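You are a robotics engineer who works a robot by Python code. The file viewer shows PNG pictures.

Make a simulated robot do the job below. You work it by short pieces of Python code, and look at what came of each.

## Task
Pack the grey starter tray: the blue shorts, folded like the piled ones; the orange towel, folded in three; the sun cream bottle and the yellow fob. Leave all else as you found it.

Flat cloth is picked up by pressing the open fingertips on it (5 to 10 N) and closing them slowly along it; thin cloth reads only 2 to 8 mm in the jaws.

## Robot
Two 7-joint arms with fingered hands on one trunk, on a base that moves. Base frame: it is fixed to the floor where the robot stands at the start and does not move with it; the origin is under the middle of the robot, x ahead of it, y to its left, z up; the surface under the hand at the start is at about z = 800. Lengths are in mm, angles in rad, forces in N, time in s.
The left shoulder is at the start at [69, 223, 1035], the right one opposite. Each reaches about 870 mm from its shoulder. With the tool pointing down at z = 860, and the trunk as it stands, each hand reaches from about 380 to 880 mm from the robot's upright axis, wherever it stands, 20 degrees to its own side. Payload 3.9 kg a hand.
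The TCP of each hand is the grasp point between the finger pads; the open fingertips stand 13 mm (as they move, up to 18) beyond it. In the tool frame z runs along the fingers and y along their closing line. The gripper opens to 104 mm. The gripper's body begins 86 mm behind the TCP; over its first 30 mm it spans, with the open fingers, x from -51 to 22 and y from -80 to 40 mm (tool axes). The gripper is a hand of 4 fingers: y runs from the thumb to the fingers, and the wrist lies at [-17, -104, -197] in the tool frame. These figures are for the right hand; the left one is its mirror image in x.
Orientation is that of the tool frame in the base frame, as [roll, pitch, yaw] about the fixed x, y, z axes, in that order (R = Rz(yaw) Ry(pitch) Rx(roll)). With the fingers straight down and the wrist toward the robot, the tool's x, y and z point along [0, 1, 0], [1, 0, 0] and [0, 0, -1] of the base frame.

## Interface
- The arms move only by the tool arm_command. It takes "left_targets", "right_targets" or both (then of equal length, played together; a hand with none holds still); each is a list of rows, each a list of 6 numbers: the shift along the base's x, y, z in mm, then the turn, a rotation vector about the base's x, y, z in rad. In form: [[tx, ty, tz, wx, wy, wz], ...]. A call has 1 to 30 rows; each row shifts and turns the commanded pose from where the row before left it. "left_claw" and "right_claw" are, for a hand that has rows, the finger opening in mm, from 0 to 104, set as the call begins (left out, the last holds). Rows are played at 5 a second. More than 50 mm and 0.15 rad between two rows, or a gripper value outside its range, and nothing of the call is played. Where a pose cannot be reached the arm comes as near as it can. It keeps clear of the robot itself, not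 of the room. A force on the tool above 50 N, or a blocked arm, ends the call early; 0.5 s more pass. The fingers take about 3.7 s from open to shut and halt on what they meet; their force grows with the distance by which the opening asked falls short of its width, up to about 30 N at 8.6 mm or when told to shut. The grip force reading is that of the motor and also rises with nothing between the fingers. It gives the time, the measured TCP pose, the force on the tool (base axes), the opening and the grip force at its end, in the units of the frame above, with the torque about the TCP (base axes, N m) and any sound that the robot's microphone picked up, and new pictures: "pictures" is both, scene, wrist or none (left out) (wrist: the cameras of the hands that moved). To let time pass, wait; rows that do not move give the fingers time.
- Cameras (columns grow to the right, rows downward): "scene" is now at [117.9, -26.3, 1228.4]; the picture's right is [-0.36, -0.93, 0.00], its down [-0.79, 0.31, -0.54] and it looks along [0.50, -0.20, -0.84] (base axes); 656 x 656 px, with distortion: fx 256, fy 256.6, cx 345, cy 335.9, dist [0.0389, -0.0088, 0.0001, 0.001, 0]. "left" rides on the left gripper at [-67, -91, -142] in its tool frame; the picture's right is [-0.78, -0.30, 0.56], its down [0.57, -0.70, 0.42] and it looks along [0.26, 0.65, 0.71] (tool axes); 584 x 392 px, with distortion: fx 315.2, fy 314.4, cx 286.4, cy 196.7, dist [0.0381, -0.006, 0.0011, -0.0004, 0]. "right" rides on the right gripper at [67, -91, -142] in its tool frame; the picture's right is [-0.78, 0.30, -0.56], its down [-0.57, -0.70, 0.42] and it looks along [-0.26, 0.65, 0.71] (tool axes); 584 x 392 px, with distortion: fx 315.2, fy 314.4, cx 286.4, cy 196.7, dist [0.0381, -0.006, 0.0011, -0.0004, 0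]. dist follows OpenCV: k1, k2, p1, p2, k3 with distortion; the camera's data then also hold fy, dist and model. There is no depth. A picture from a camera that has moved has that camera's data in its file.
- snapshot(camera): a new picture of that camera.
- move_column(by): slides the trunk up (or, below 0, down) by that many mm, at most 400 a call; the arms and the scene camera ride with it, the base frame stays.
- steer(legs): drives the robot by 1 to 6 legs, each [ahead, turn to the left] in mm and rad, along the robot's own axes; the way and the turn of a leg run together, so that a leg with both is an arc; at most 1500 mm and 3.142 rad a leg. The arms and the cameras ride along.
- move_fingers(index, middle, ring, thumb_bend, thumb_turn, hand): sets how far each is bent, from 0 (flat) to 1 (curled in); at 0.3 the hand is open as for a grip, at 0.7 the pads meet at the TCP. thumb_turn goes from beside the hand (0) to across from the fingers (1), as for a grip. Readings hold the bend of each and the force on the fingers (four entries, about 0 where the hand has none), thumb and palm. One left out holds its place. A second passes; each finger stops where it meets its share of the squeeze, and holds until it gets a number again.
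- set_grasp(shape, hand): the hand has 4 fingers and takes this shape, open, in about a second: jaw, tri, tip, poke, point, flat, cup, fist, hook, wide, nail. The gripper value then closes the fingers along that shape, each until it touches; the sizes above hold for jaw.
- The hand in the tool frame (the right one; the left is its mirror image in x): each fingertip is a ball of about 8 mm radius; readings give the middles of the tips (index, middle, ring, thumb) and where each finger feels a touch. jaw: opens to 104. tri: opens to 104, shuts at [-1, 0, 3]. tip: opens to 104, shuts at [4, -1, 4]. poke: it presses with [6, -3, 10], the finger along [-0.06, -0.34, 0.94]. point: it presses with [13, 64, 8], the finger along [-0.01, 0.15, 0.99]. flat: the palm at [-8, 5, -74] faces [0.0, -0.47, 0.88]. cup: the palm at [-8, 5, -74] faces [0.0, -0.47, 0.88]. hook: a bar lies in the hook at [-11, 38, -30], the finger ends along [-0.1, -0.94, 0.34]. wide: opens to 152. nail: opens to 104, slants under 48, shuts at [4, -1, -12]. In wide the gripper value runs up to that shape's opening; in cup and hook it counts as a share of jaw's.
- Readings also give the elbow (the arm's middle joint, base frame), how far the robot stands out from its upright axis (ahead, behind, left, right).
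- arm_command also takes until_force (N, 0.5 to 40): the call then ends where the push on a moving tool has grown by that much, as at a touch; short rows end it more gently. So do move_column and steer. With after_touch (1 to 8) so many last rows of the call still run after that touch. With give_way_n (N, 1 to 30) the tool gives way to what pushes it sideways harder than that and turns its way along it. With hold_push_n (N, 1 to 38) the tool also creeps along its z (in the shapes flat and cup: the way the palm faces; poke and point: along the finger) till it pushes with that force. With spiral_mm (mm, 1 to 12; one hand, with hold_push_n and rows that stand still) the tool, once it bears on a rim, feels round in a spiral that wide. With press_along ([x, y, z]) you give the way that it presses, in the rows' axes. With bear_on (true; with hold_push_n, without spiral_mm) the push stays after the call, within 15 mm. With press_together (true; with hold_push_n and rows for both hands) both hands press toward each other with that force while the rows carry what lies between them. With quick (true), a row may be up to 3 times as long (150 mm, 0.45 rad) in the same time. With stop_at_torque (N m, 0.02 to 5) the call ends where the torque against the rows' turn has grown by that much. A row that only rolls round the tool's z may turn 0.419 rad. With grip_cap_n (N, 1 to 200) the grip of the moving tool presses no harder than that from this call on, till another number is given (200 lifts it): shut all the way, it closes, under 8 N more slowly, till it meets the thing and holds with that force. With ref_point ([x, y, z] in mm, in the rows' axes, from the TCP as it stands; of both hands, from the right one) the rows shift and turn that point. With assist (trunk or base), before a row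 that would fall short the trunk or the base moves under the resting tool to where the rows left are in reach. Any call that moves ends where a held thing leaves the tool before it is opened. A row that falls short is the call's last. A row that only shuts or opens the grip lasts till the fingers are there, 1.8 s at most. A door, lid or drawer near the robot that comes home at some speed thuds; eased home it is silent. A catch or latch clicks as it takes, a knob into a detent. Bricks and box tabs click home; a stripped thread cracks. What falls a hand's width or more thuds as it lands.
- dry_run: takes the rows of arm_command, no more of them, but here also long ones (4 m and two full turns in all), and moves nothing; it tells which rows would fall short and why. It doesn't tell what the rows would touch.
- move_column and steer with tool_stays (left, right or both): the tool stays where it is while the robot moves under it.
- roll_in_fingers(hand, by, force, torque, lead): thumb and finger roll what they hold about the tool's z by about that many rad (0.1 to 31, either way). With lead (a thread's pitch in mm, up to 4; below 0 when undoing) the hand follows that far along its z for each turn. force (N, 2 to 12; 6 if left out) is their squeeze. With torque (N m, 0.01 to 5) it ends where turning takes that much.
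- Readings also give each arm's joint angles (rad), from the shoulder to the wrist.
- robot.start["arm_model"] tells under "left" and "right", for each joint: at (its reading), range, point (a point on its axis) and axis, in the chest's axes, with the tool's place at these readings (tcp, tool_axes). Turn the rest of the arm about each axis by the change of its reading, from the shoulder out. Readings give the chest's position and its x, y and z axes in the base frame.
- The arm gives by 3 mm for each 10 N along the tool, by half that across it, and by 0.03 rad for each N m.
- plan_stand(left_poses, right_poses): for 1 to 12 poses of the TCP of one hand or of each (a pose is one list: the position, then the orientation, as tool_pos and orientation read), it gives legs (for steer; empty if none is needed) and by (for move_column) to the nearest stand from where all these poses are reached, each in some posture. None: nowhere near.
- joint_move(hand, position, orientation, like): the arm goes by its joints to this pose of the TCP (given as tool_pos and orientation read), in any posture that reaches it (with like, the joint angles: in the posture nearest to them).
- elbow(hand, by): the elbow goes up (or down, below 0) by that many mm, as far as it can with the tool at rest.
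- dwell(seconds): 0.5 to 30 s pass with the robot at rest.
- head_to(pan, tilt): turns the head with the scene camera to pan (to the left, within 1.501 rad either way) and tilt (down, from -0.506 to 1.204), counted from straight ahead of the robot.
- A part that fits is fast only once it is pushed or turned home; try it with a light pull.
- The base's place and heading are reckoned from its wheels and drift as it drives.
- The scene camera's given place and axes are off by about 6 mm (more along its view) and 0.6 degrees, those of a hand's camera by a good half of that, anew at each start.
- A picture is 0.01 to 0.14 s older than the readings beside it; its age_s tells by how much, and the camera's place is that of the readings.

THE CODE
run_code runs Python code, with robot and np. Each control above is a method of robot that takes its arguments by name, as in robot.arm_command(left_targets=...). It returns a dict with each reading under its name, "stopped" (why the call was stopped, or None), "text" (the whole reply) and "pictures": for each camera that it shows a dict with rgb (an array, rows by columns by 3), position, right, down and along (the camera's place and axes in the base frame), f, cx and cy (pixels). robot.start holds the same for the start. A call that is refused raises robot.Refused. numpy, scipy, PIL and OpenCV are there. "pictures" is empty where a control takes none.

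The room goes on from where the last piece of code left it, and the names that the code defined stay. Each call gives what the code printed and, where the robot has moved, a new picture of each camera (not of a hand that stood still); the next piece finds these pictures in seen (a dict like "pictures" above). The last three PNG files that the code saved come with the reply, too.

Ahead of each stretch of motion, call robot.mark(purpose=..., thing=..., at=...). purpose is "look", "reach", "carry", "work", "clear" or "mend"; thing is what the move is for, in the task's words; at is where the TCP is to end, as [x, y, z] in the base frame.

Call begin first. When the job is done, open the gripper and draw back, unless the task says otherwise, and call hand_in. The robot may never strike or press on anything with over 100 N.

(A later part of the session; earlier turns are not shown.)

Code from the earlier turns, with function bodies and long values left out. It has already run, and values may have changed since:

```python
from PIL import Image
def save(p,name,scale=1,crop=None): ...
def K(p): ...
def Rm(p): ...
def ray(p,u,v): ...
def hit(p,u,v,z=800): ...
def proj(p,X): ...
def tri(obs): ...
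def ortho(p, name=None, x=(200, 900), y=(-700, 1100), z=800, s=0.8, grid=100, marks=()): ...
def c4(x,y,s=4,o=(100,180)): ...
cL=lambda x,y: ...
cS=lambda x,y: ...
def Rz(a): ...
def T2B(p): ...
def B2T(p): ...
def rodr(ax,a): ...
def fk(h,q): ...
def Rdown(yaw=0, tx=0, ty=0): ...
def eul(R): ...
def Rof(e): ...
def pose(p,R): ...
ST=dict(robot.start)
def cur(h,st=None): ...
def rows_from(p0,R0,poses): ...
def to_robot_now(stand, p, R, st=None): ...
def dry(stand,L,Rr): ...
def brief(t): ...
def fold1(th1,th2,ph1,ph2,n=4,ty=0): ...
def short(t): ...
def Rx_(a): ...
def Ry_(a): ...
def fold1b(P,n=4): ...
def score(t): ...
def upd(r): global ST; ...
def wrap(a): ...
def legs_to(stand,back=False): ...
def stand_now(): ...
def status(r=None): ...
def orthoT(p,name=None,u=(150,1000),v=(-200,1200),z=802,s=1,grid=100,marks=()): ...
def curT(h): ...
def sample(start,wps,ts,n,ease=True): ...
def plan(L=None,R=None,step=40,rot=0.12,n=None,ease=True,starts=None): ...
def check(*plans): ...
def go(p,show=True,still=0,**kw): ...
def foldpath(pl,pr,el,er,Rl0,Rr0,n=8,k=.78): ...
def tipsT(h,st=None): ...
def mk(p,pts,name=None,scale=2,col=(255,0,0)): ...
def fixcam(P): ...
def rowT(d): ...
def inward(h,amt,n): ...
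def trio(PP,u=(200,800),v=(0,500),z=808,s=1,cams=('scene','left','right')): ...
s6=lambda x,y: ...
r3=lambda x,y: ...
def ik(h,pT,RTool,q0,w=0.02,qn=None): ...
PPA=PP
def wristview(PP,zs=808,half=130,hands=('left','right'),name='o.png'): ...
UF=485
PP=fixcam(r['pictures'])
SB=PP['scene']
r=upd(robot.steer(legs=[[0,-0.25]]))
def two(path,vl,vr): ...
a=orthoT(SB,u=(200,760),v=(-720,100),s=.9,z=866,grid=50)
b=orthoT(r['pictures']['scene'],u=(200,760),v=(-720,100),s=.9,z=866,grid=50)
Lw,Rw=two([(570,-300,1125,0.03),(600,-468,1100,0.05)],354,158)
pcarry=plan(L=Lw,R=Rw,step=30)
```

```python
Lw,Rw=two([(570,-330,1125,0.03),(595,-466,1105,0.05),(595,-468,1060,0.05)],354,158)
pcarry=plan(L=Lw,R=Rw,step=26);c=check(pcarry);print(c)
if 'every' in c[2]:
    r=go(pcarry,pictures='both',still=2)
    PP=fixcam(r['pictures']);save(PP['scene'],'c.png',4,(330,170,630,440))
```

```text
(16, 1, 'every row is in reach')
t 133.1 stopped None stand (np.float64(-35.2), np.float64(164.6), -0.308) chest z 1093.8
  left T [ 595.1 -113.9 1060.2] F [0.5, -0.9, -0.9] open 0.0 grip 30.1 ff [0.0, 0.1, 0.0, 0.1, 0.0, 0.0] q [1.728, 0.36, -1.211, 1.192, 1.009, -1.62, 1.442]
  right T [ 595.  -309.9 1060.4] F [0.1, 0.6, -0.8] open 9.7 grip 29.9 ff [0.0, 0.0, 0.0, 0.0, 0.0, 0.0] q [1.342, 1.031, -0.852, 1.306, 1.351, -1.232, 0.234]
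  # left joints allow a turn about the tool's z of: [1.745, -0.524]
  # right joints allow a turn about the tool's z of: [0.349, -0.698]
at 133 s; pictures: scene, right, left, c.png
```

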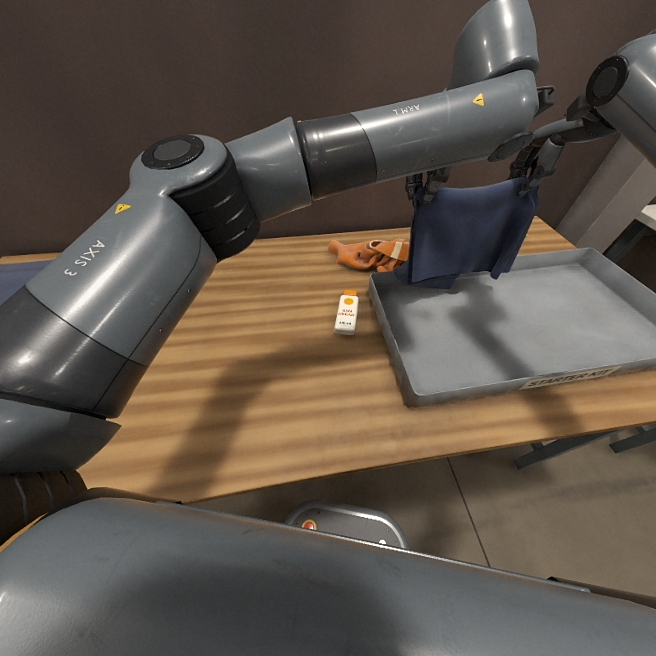

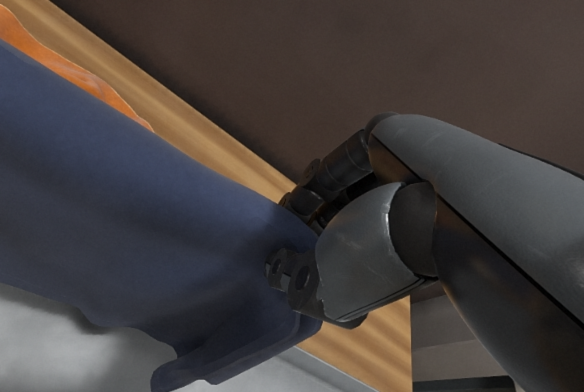

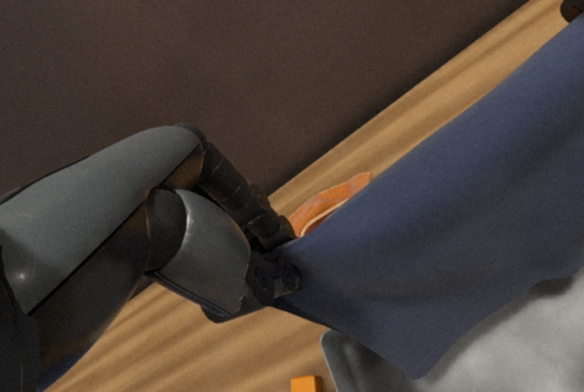

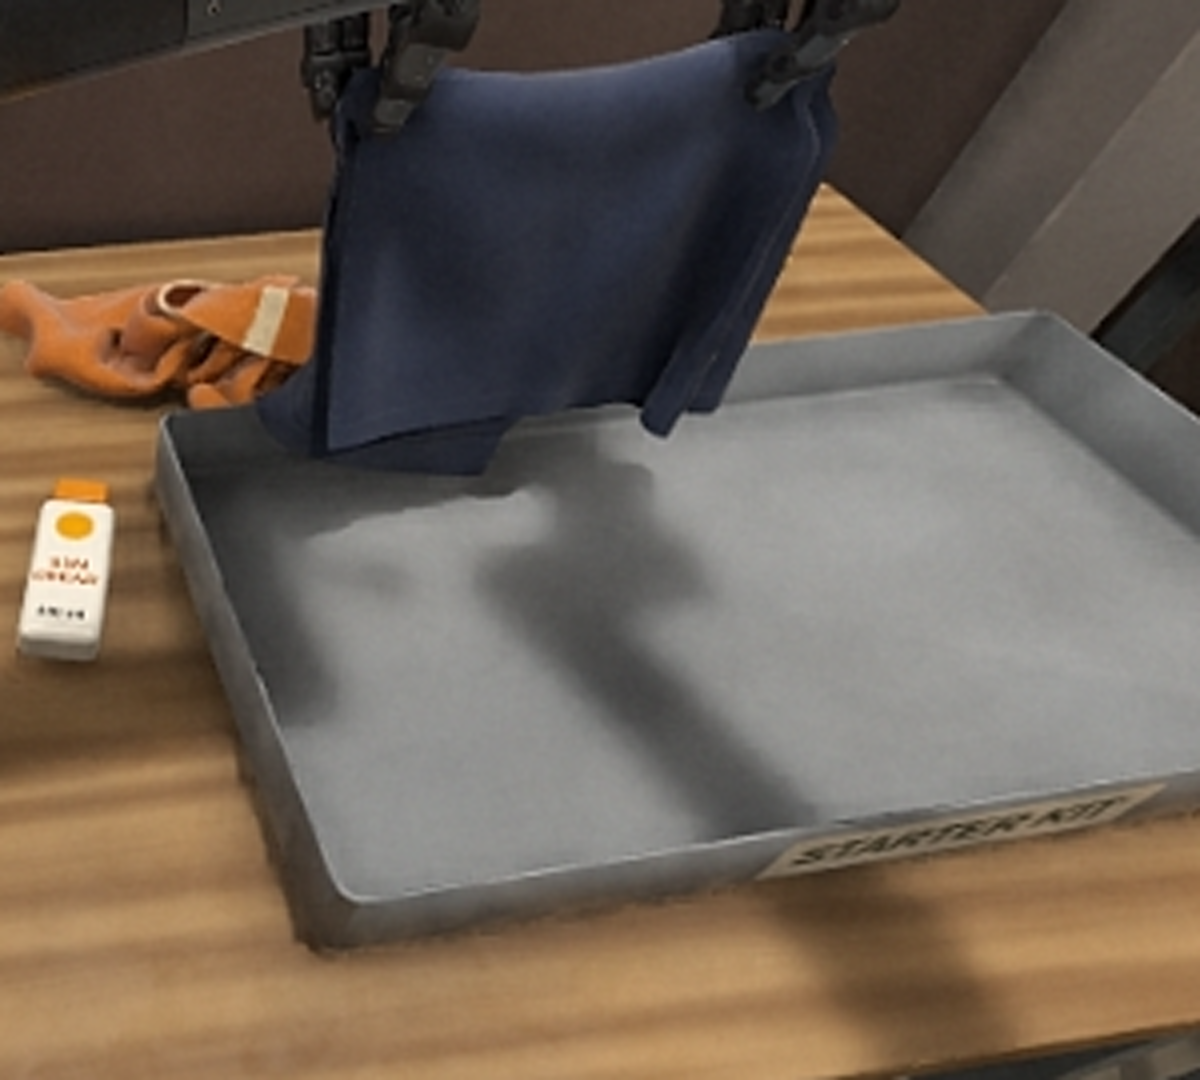

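```python
Lw,Rw=two([(588,-468,1035,.05),(570,-467,997,.08),(518,-461,935,.15),(450,-453,877,.25),(398,-447,843,.3),(368,-444,830,.3)],354,158)
p=plan(L=Lw,R=Rw,step=20);c=check(p);print(c)
if 'every' in c[2]:
    r=go(p,pictures='both',until_force=None) if False else go(p,pictures='both')
    PP=fixcam(r['pictures']);save(PP['scene'],'c.png',4,(330,200,630,440));trio(PP,u=(220,700),v=(-450,50),z=812)
    print(B2T(ST['left_elbow']),B2T(ST['right_elbow']))
```

```text
(17, 1, 'every row is in reach')
t 138.2 stopped None stand (np.float64(-35.2), np.float64(164.6), -0.308) chest z 1094.0
  left T [367.3 -88.9 831.8] F [1.1, -0.1, 1.3] open 0.0 grip 30.1 ff [0.0, 0.0, 0.0, 0.0, 0.0, 0.0] q [1.367, 0.234, -1.613, 1.904, 0.531, -1.962, 2.225]
  right T [ 368.  -286.   830.1] F [0.1, 0.4, 1.3] open 9.7 grip 30.3 ff [0.1, 0.0, 0.0, 0.0, 0.0, 0.1] q [-0.199, 1.674, -0.356, 2.208, 0.267, -0.304, 1.23]
  # left joints allow a turn about the tool's z of: [1.92, -0.698]
  # right joints allow a turn about the tool's z of: [0.698, -0.175]
[ 376.7  231.7 1039. ] [-112.8 -349.9 1109.9]
at 138 s; pictures: scene, right, left, c.png, o.png
```

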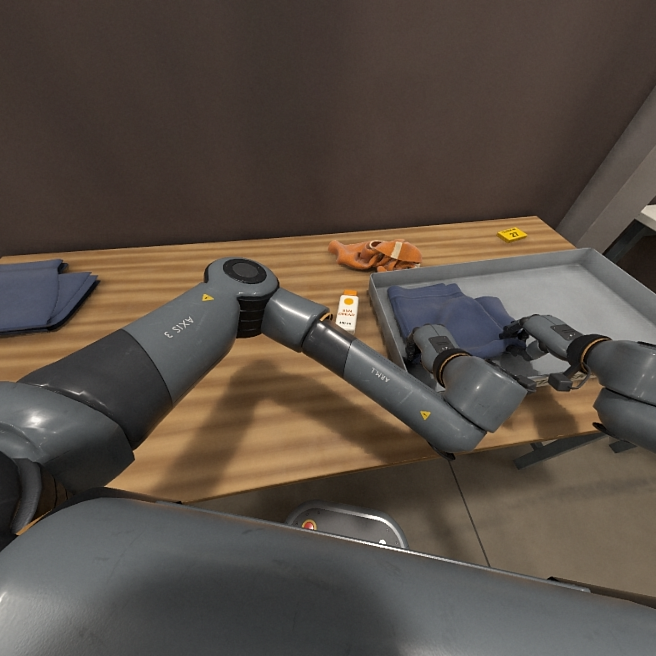

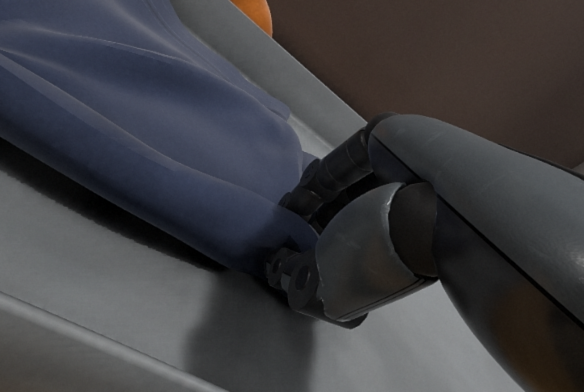

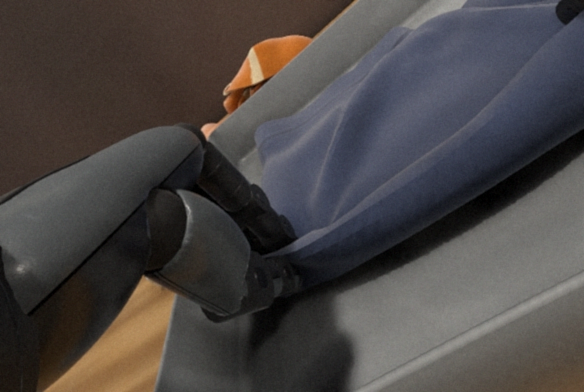

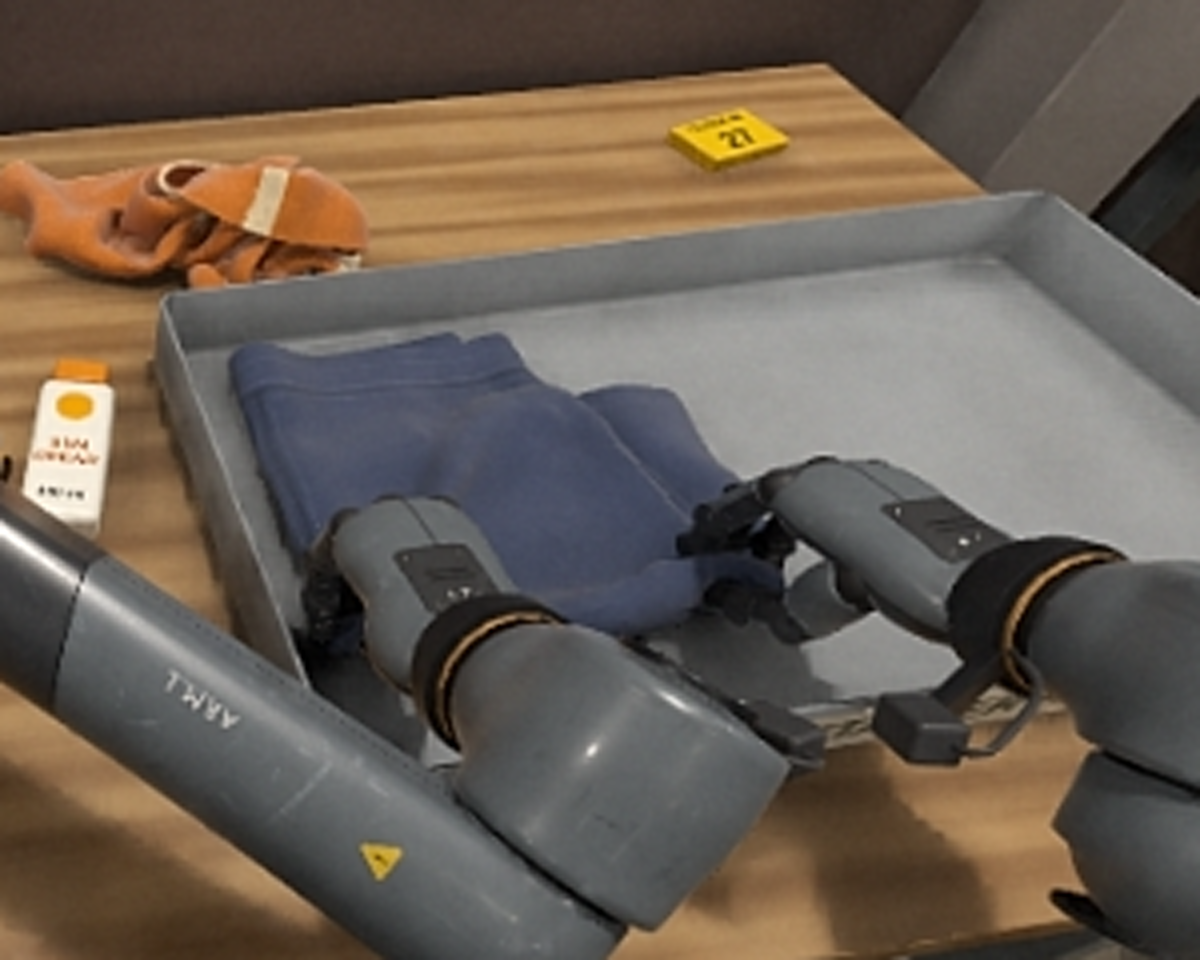

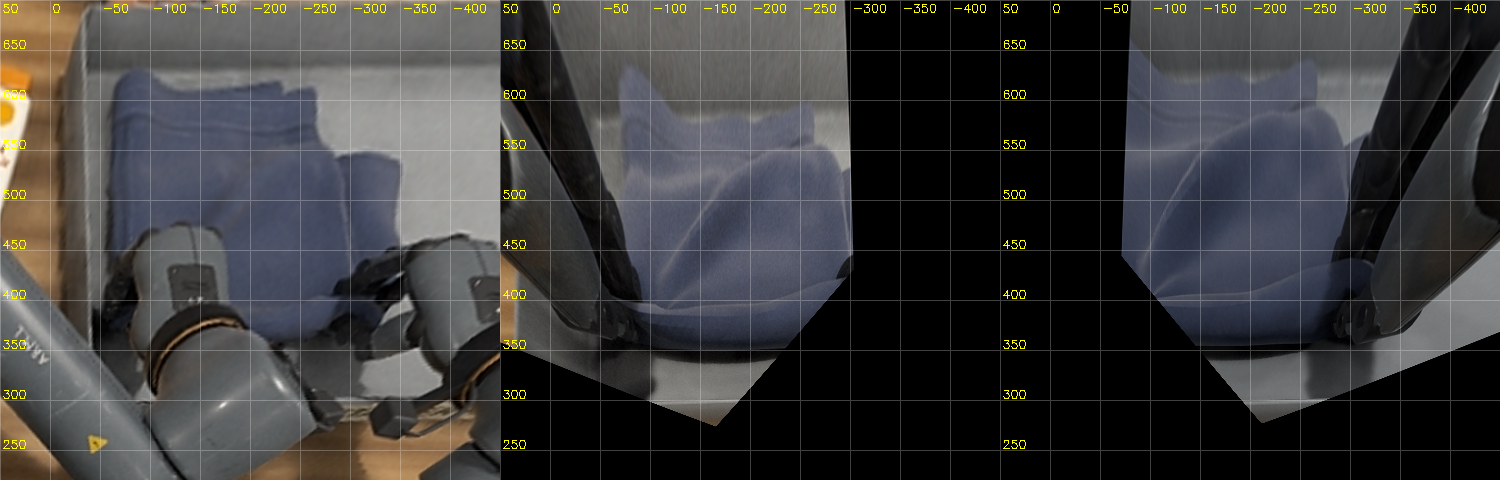

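```python
r=upd(robot.arm_command(left_targets=[rowT((-5,0,2.5))]*2,right_targets=[rowT((-5,0,3))]*2));status(r)
robot.mark(purpose="clear",thing="the blue shorts",at=T2B((350,-286,920)).tolist())
rows=[rowT((-2,0,1))]*8+[rowT((-5,0,4))]*4
r=upd(robot.arm_command(left_targets=rows,right_targets=rows,left_claw=45,right_claw=45,pictures='both'));status(r)
print(tipsT('left'),tipsT('right'))
```

```text
t 140.2 stopped None stand (np.float64(-35.2), np.float64(164.6), -0.308) chest z 1093.7
  left T [358.3 -89.6 835. ] F [0.6, -0.2, 0.3] open 0.0 grip 29.8 ff [0.0, 0.0, 0.0, 0.0, 0.0, 0.1] q [1.433, 0.227, -1.639, 1.927, 0.607, -1.958, 2.286]
  right T [ 357.6 -286.3  835.3] F [0.7, 0.3, 0.2] open 9.7 grip 30.4 ff [0.0, 0.1, 0.1, 0.0, 0.0, 0.1] q [-0.365, 1.705, -0.201, 2.225, 0.229, -0.279, 1.281]
  # left joints allow a turn about the tool's z of: [1.92, -0.698]
  # right joints allow a turn about the tool's z of: [0.698, -0.349]
t 143.1 stopped None stand (np.float64(-35.2), np.float64(164.6), -0.308) chest z 1094.0
  left T [321.3 -89.3 859. ] F [0.4, -0.2, -0.2] open 46.5 grip 0.0 ff [0.0, 0.0, 0.1, 0.0, 0.0, 0.0] q [1.806, 0.187, -1.728, 2.026, 0.991, -1.838, 2.548]
  right T [ 322.5 -285.8  859.8] F [2.9, 0.4, 1.1] open 43.9 grip 0.1 ff [0.1, 0.0, 0.0, 0.0, 2.7, 0.1] q [-1.004, 1.669, 0.442, 2.314, 0.323, -0.258, 1.175]
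  # left joints allow a turn about the tool's z of: [2.269, -0.524]
  # right joints allow a turn about the tool's z of: [0.698, -0.175]
[[352.2 -99.3 864.7]
 [351.2 -78.4 864.6]
 [350.5 -57.6 866.7]
 [291.7 -89.6 846.8]] [[ 353.1 -275.8  865.2]
 [ 353.9 -297.   865.4]
 [ 350.7 -317.8  869.6]
 [ 294.9 -286.   848.4]]
at 143 s; pictures: scene, right, left
```

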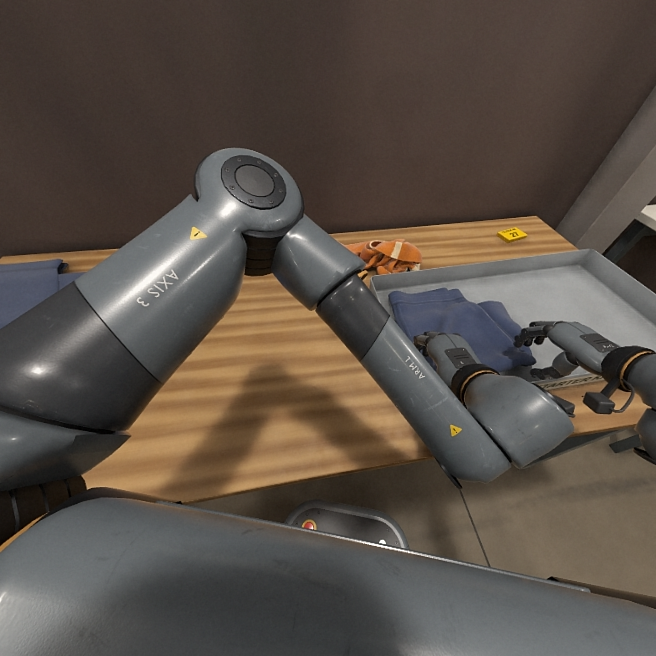

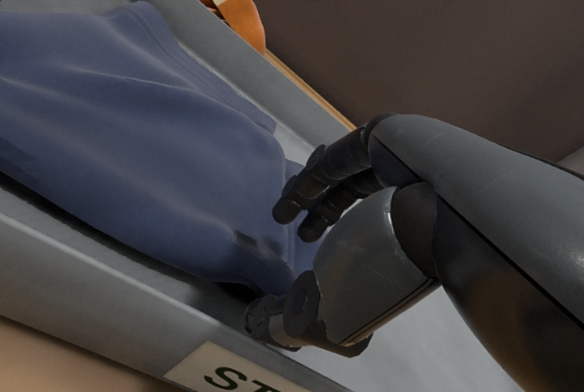

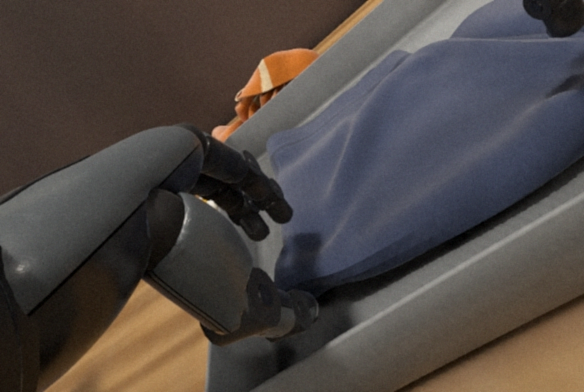

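```python
Lw=[((335,-89,885),Ry_(-.25)@Rdown(0)),((390,-40,960),Ry_(-.1)@Rdown(-.2)),((560,160,1010),Rdown(-.5))]
Rw=[((337,-286,885),Ry_(-.25)@Rdown(0)),((390,-290,960),Ry_(-.1)@Rdown(0)),((540,-300,1030),Rdown(0))]
p=plan(L=Lw,R=Rw,step=30);c=check(p);print(c)
if 'every' in c[2]:
    r=go(p,pictures='both')
    PP=fixcam(r['pictures']);save(PP['scene'],'c.png',4,(310,200,610,440));trio(PP,u=(220,900),v=(-450,100),z=815,s=.9)
```

```text
(14, 1, 'every row is in reach')
t 147.8 stopped None stand (np.float64(-35.2), np.float64(164.6), -0.308) chest z 1095.8
  left T [ 560.5  160.3 1010.4] F [0.1, -0.1, -0.2] open 46.5 grip 0.0 ff [0.1, 0.0, 0.1, 0.1, 0.1, 0.1] q [1.627, 1.52, -1.429, 2.22, 1.328, -1.045, 1.0]
  right T [ 539.1 -300.1 1029.4] F [0.3, -0.1, 0.2] open 45.8 grip 0.1 ff [0.0, 0.1, 0.0, 0.1, 0.0, 0.0] q [1.049, 1.049, -0.548, 1.574, 1.22, -1.395, 0.295]
  # left joints allow a turn about the tool's z of: [3.491, -2.793]
  # right joints allow a turn about the tool's z of: [2.269, -1.222]
at 148 s; pictures: scene, right, left, c.png, o.png
```

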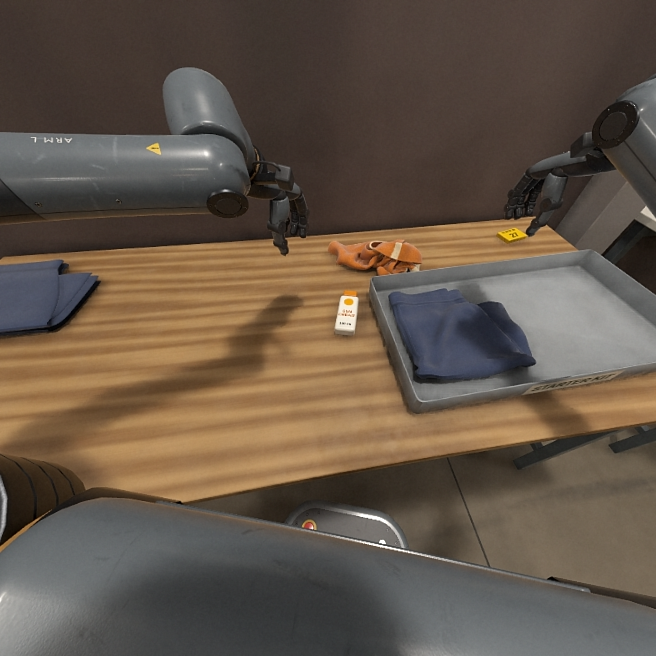

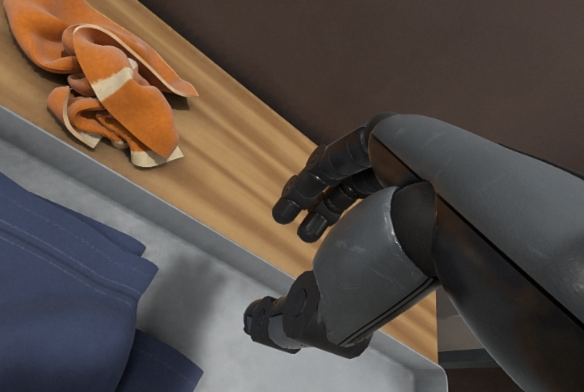

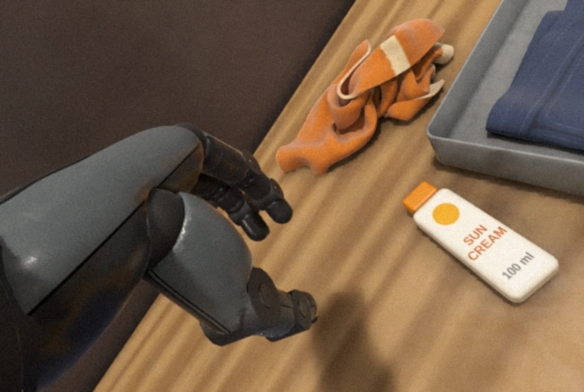

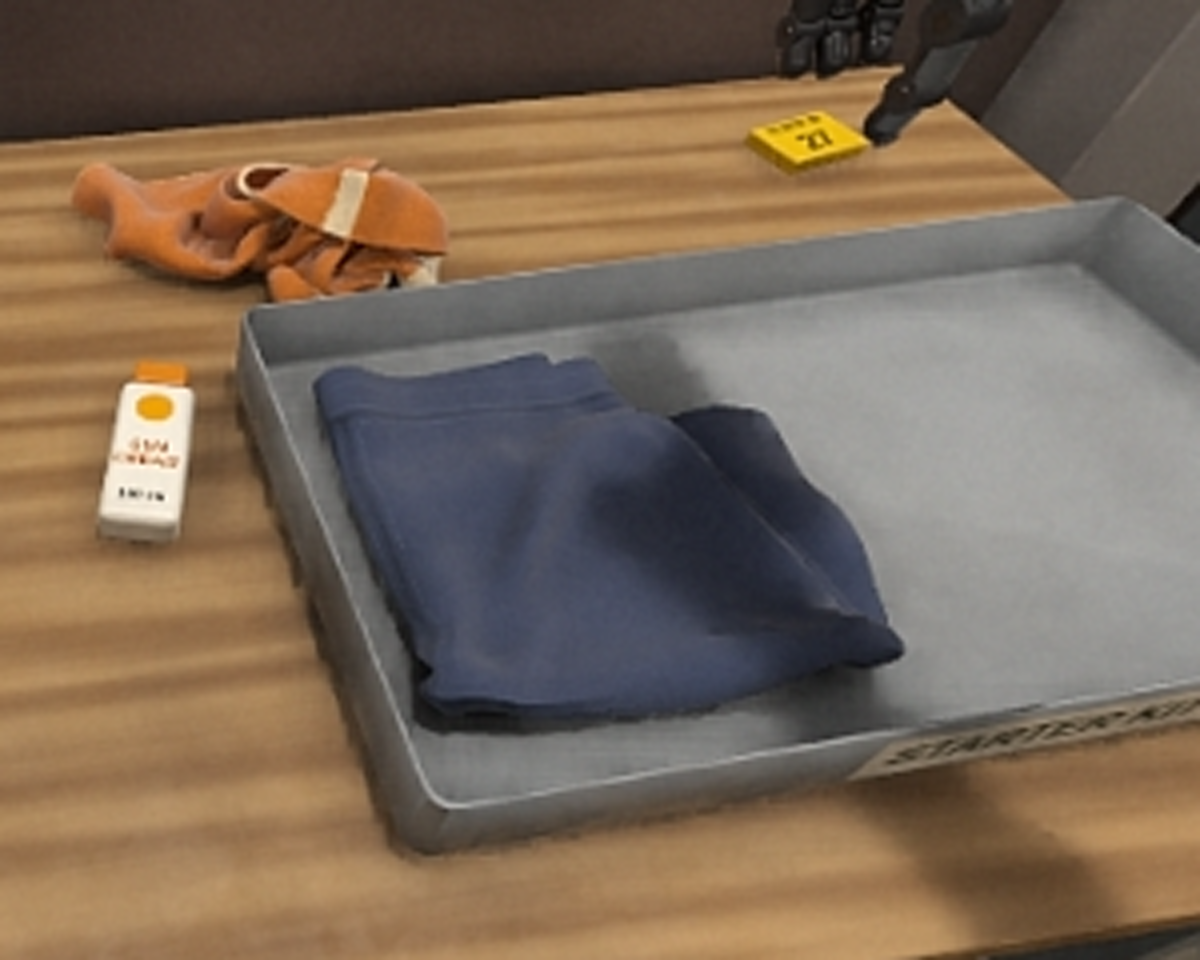

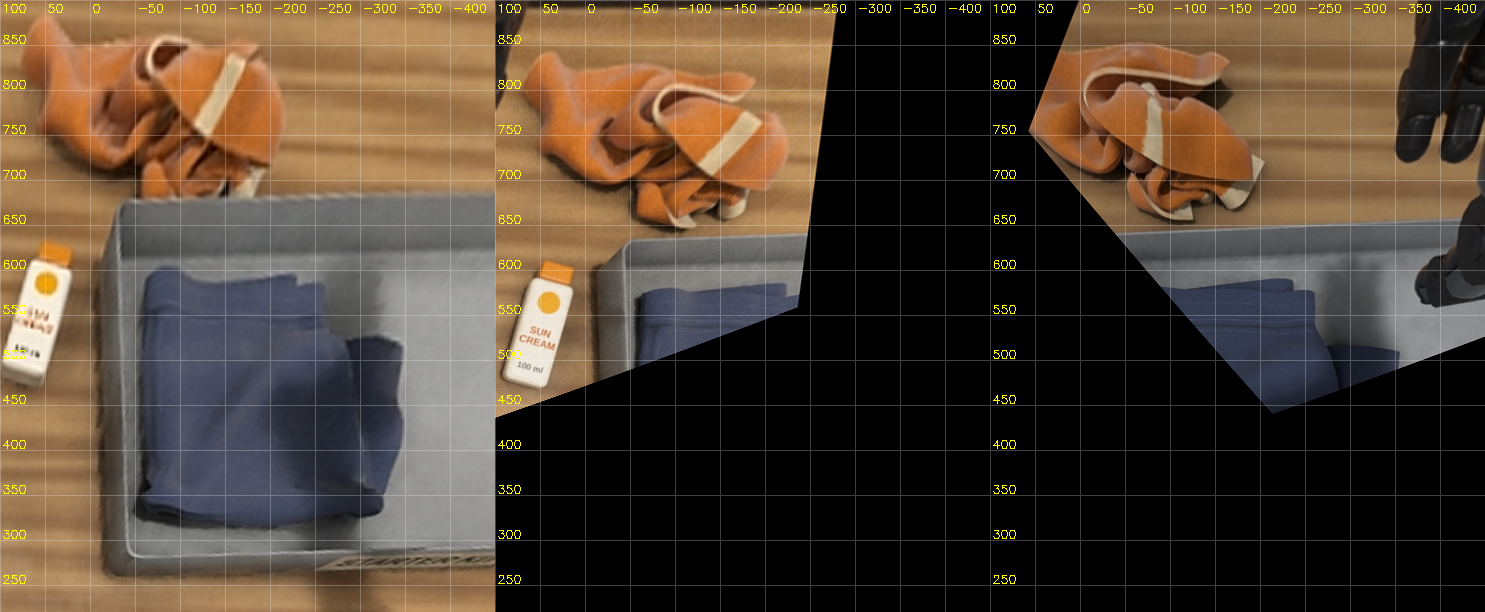

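```python
PT=PP
save(PP['right'],'a.png',6,(0,0,220,190));save(PP['left'],'b.png',6,(265,5,465,185));save(PP['scene'],'c.png',11,(320,230,430,285))
```

```text
at 148 s; pictures: a.png, b.png, c.png
```

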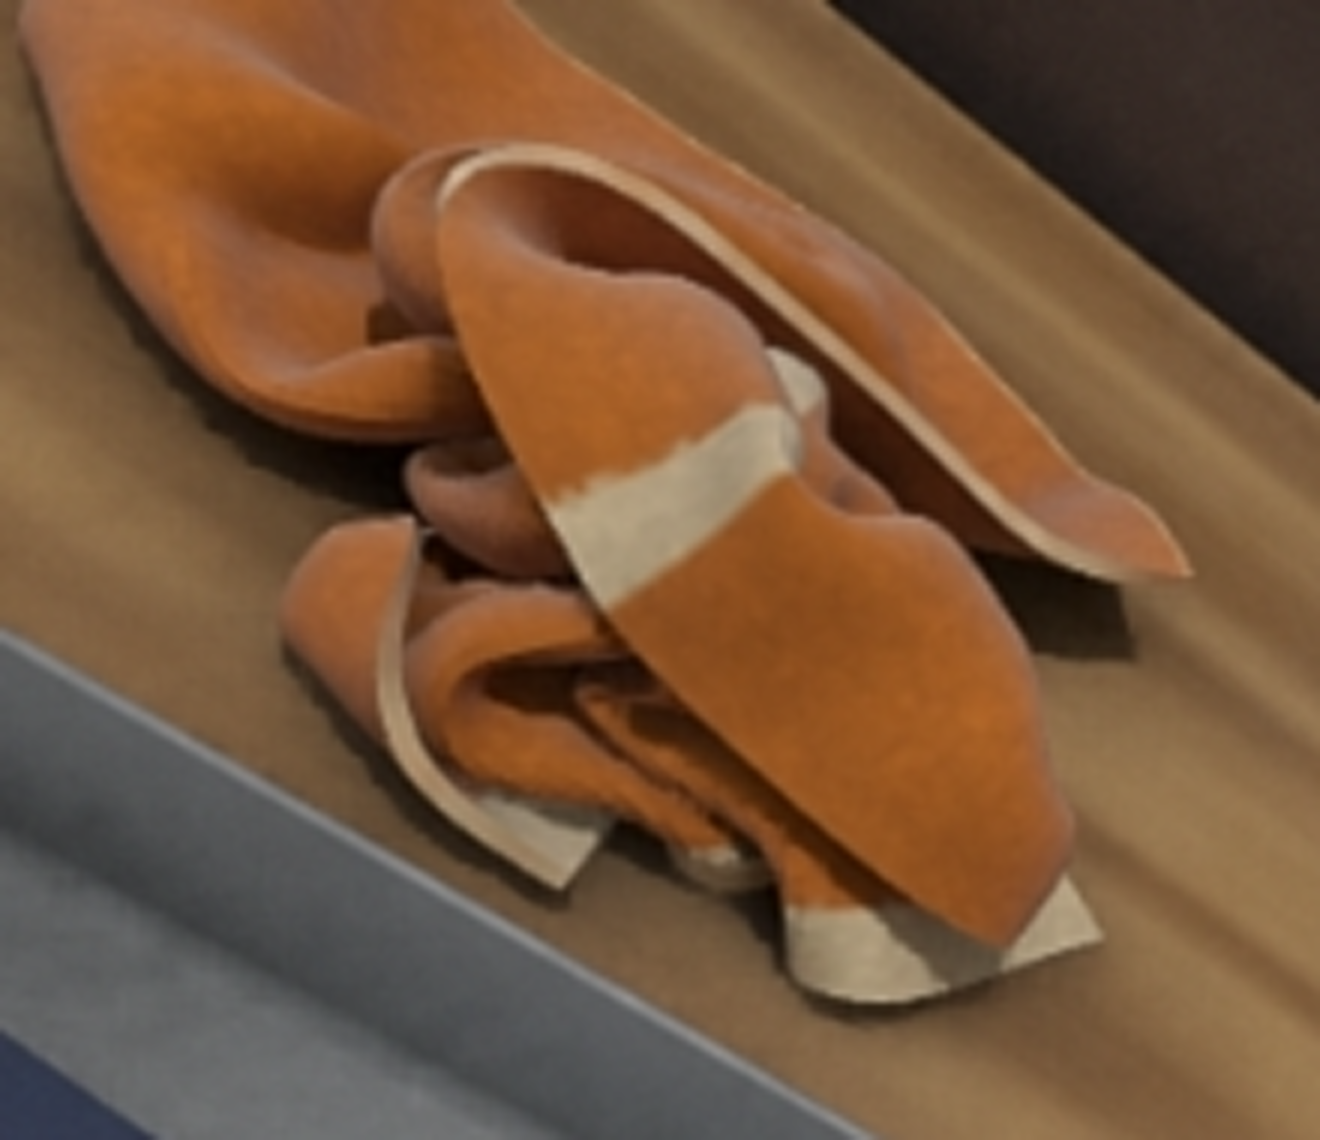

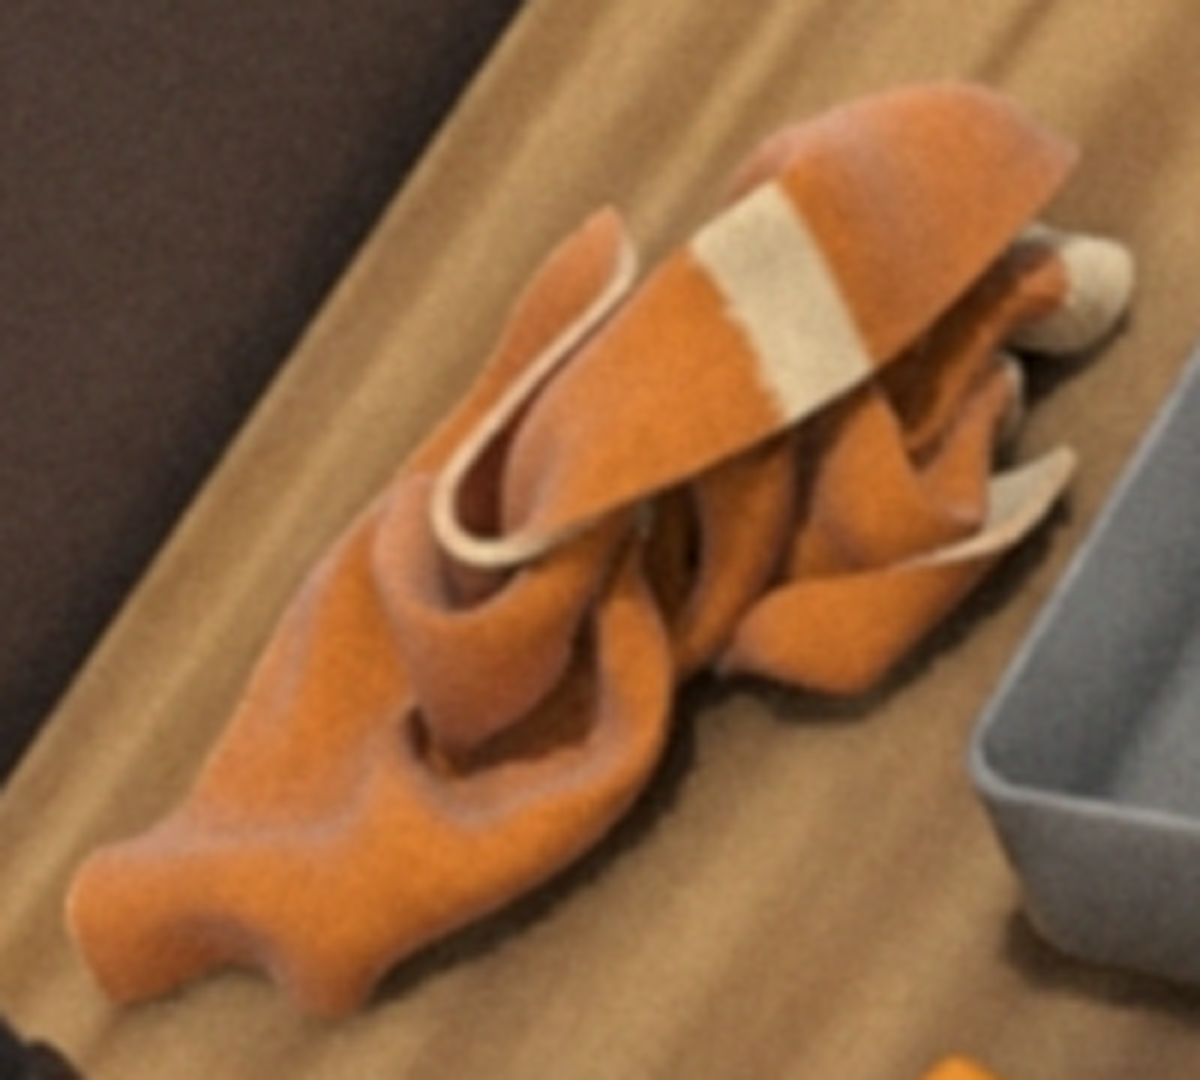

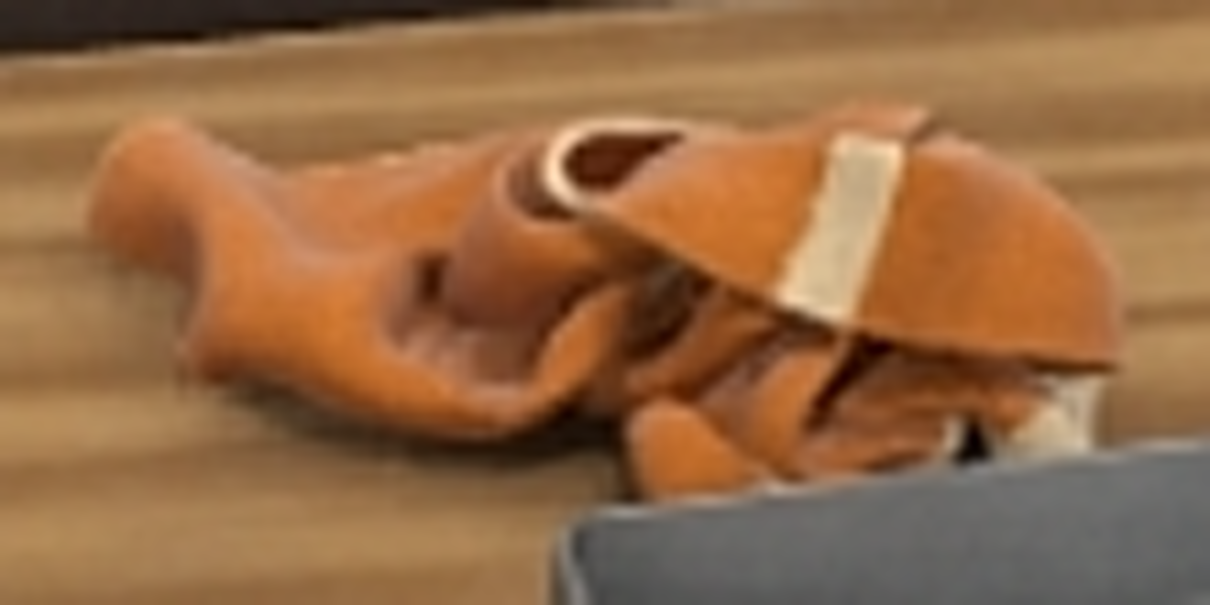

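```python
ra=lambda x,y:c4(x,y,6,(0,0)); lb=lambda x,y:c4(x,y,6,(265,5)); sc=lambda x,y:c4(x,y,11,(320,230))
def T3(n,*obs):
    X,e=tri(list(obs));print(n,B2T(X),e);return B2T(X)
T3('A',(PT['right'],*ra(1190,575)),(PT['left'],*lb(610,208)))
T3('C',(PT['right'],*ra(562,890)),(PT['left'],*lb(1072,448)))
T3('Cedge top',(PT['right'],*ra(410,520)),(PT['left'],*lb(722,665)))
T3('stripe1',(PT['right'],*ra(548,508)),(PT['left'],*lb(787,422)),(PT['scene'],*sc(778,305)))
T3('stripe2',(PT['right'],*ra(607,610)),(PT['left'],*lb(875,372)),(PT['scene'],*sc(848,322)))
T3('edge fold',(PT['right'],*ra(1005,947)),(PT['left'],*lb(1078,152)),(PT['scene'],*sc(1115,368)))
T3('loop',(PT['right'],*ra(443,195)),(PT['left'],*lb(490,562)))
T3('band bulge',(PT['right'],*ra(790,905)),(PT['left'],*lb(1050,320)))
for n_,q in (('B',(1100,940)),('B2',(1062,875)),('bandend',(880,1003)),('C',(562,890)),('C2',(612,822))): print(n_,B2T(hit(PT['right'],*ra(*q),803)))
print('tray far rim',B2T(hit(PT['right'],0,105,860)),B2T(hit(PT['right'],*ra(860,1135),860)),B2T(hit(PT['right'],440,366,860)),B2T(hit(PT['left'],*lb(975,765),860)))
a=orthoT(PT['right'],u=(600,870),v=(-260,20),s=2.5,z=803,grid=50);b=orthoT(PT['left'],u=(600,870),v=(-260,20),s=2.5,z=803,grid=50)
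Image.fromarray(np.hstack([a,b])).save('o.png')
```

```text
A [ 795.1 -171.2  838.4] [array([-3.2,  4.4]), array([-4.1, -2.8])]
C [ 653.7 -126.1  813.5] [array([-1.7,  2.1]), array([-2.3, -0.9])]
Cedge top [700.1 -60.1 816.4] [array([-2.7,  3.3]), array([-3.2, -1.7])]
stripe1 [688.3 -90.7 861.9] [array([-3.3,  1.4]), array([-4.8, -2.7]), array([0.5, 1.2])]
stripe2 [ 679.9 -107.6  858.9] [array([-3.7,  0.8]), array([-5.4, -3.4]), array([0.6, 1.8])]
edge fold [ 687.7 -190.6  830.6] [array([-3.8,  0.8]), array([-5.9, -2.2]), array([1.3, 1.4])]
loop [728.  -43.  867.8] [array([-2. ,  2.9]), array([-2.5, -1.5])]
band bulge [ 675.  -156.6  817. ] [array([-2.3,  2.9]), array([-3.2, -1.4])]
B [ 728.2 -204.4  803. ]
B2 [ 737.3 -188.9  803. ]
bandend [ 681.5 -178.8  803. ]
C [ 663.2 -122.4  803. ]
C2 [ 682.4 -118.8  803. ]
tray far rim [616.  -64.1 860. ] [ 621.4 -199.4  860. ] [ 642.5 -665.2  860. ] [605.2 -21.5 860. ]
at 148 s; pictures: o.png
```

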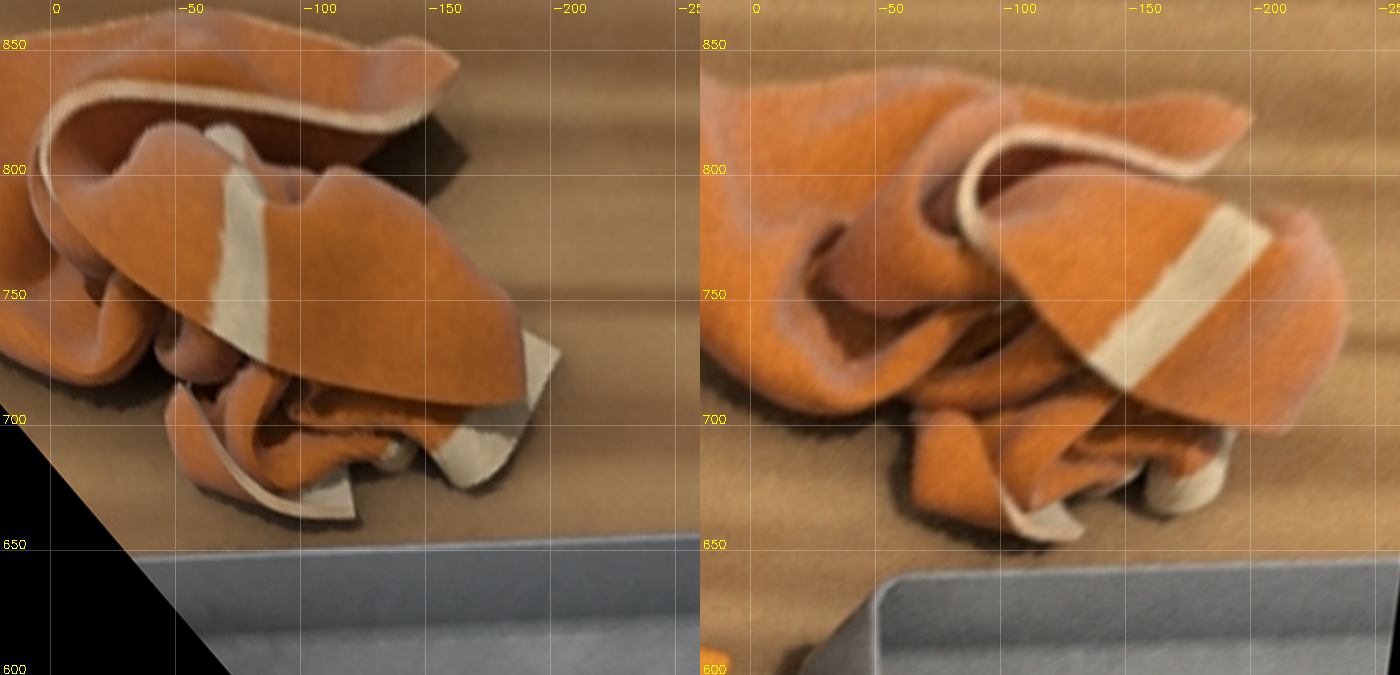

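```python
robot.mark(purpose="reach",thing="the orange towel",at=T2B((720,-195,815)).tolist())
lg=legs_to((-15,-150,0.0));print(lg)
r=upd(robot.steer(legs=lg[:1]));status(r)
```

```text
[[0, -1.1988198183168968], [315.265766238923, 0], [0, 1.506819818316897]]
t 151.3 stopped None stand (np.float64(-35.9), np.float64(163.5), -1.48) chest z 1095.8
  left T [ 193.3 -386.  1009.7] F [0.1, -0.2, -0.1] open 46.5 grip 0.0 ff [0.1, 0.1, 0.0, 0.0, 0.0, 0.1] q [1.625, 1.52, -1.428, 2.222, 1.328, -1.047, 1.002]
  right T [-238.7 -544.7 1029.8] F [-0.1, -0.2, 0.2] open 45.8 grip 0.0 ff [0.0, 0.0, 0.0, 0.1, 0.0, 0.0] q [1.047, 1.049, -0.548, 1.576, 1.218, -1.395, 0.297]
at 151 s; pictures: scene, right, left
```

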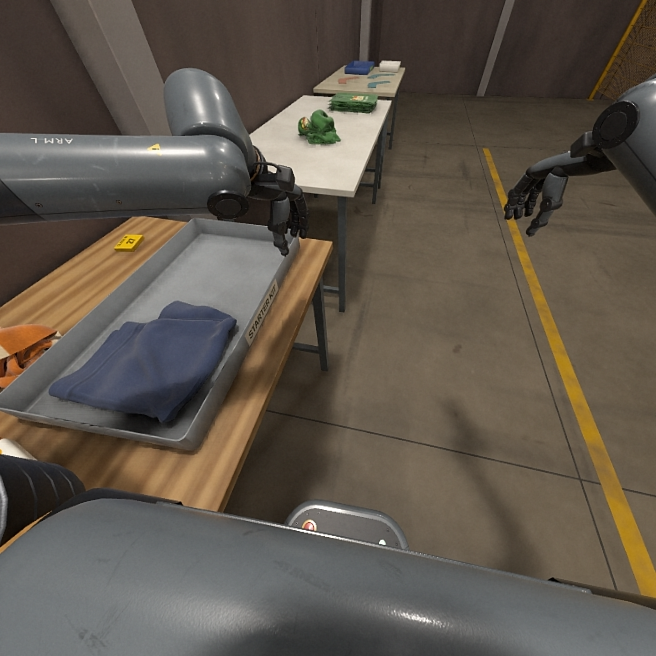

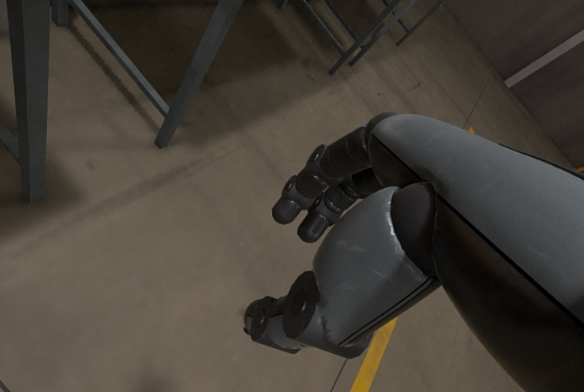

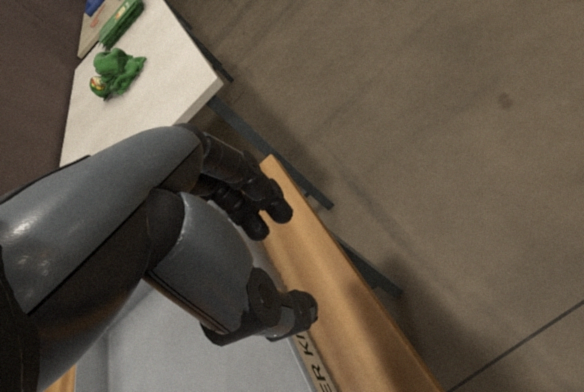

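```python
r=upd(robot.steer(legs=[[314,0],[0,1.48]]));status(r)
PP=fixcam({c:robot.snapshot(camera=c)['pictures'][c] for c in('scene','left','right')});PT2=PP
save(PP['scene'],'c.png',9,(270,235,410,300));save(PP['left'],'b.png',2.5);save(PP['right'],'a.png',2.5)
```

```text
t 157.1 stopped None stand (np.float64(-7.4), np.float64(-148.5), -0.045) chest z 1096.0
  left T [ 566.6    4.2 1010. ] F [0.2, 0.0, -0.2] open 46.5 grip 0.0 ff [0.0, 0.0, 0.0, 0.0, 0.0, 0.1] q [1.625, 1.522, -1.426, 2.224, 1.326, -1.047, 1.004]
  right T [ 667.1 -445.2 1030.2] F [0.3, -0.1, 0.2] open 45.8 grip 0.1 ff [0.1, 0.0, 0.1, 0.0, 0.1, 0.0] q [1.049, 1.047, -0.548, 1.574, 1.218, -1.396, 0.295]
at 157 s; pictures: scene, right, left, c.png, b.png, a.png
```

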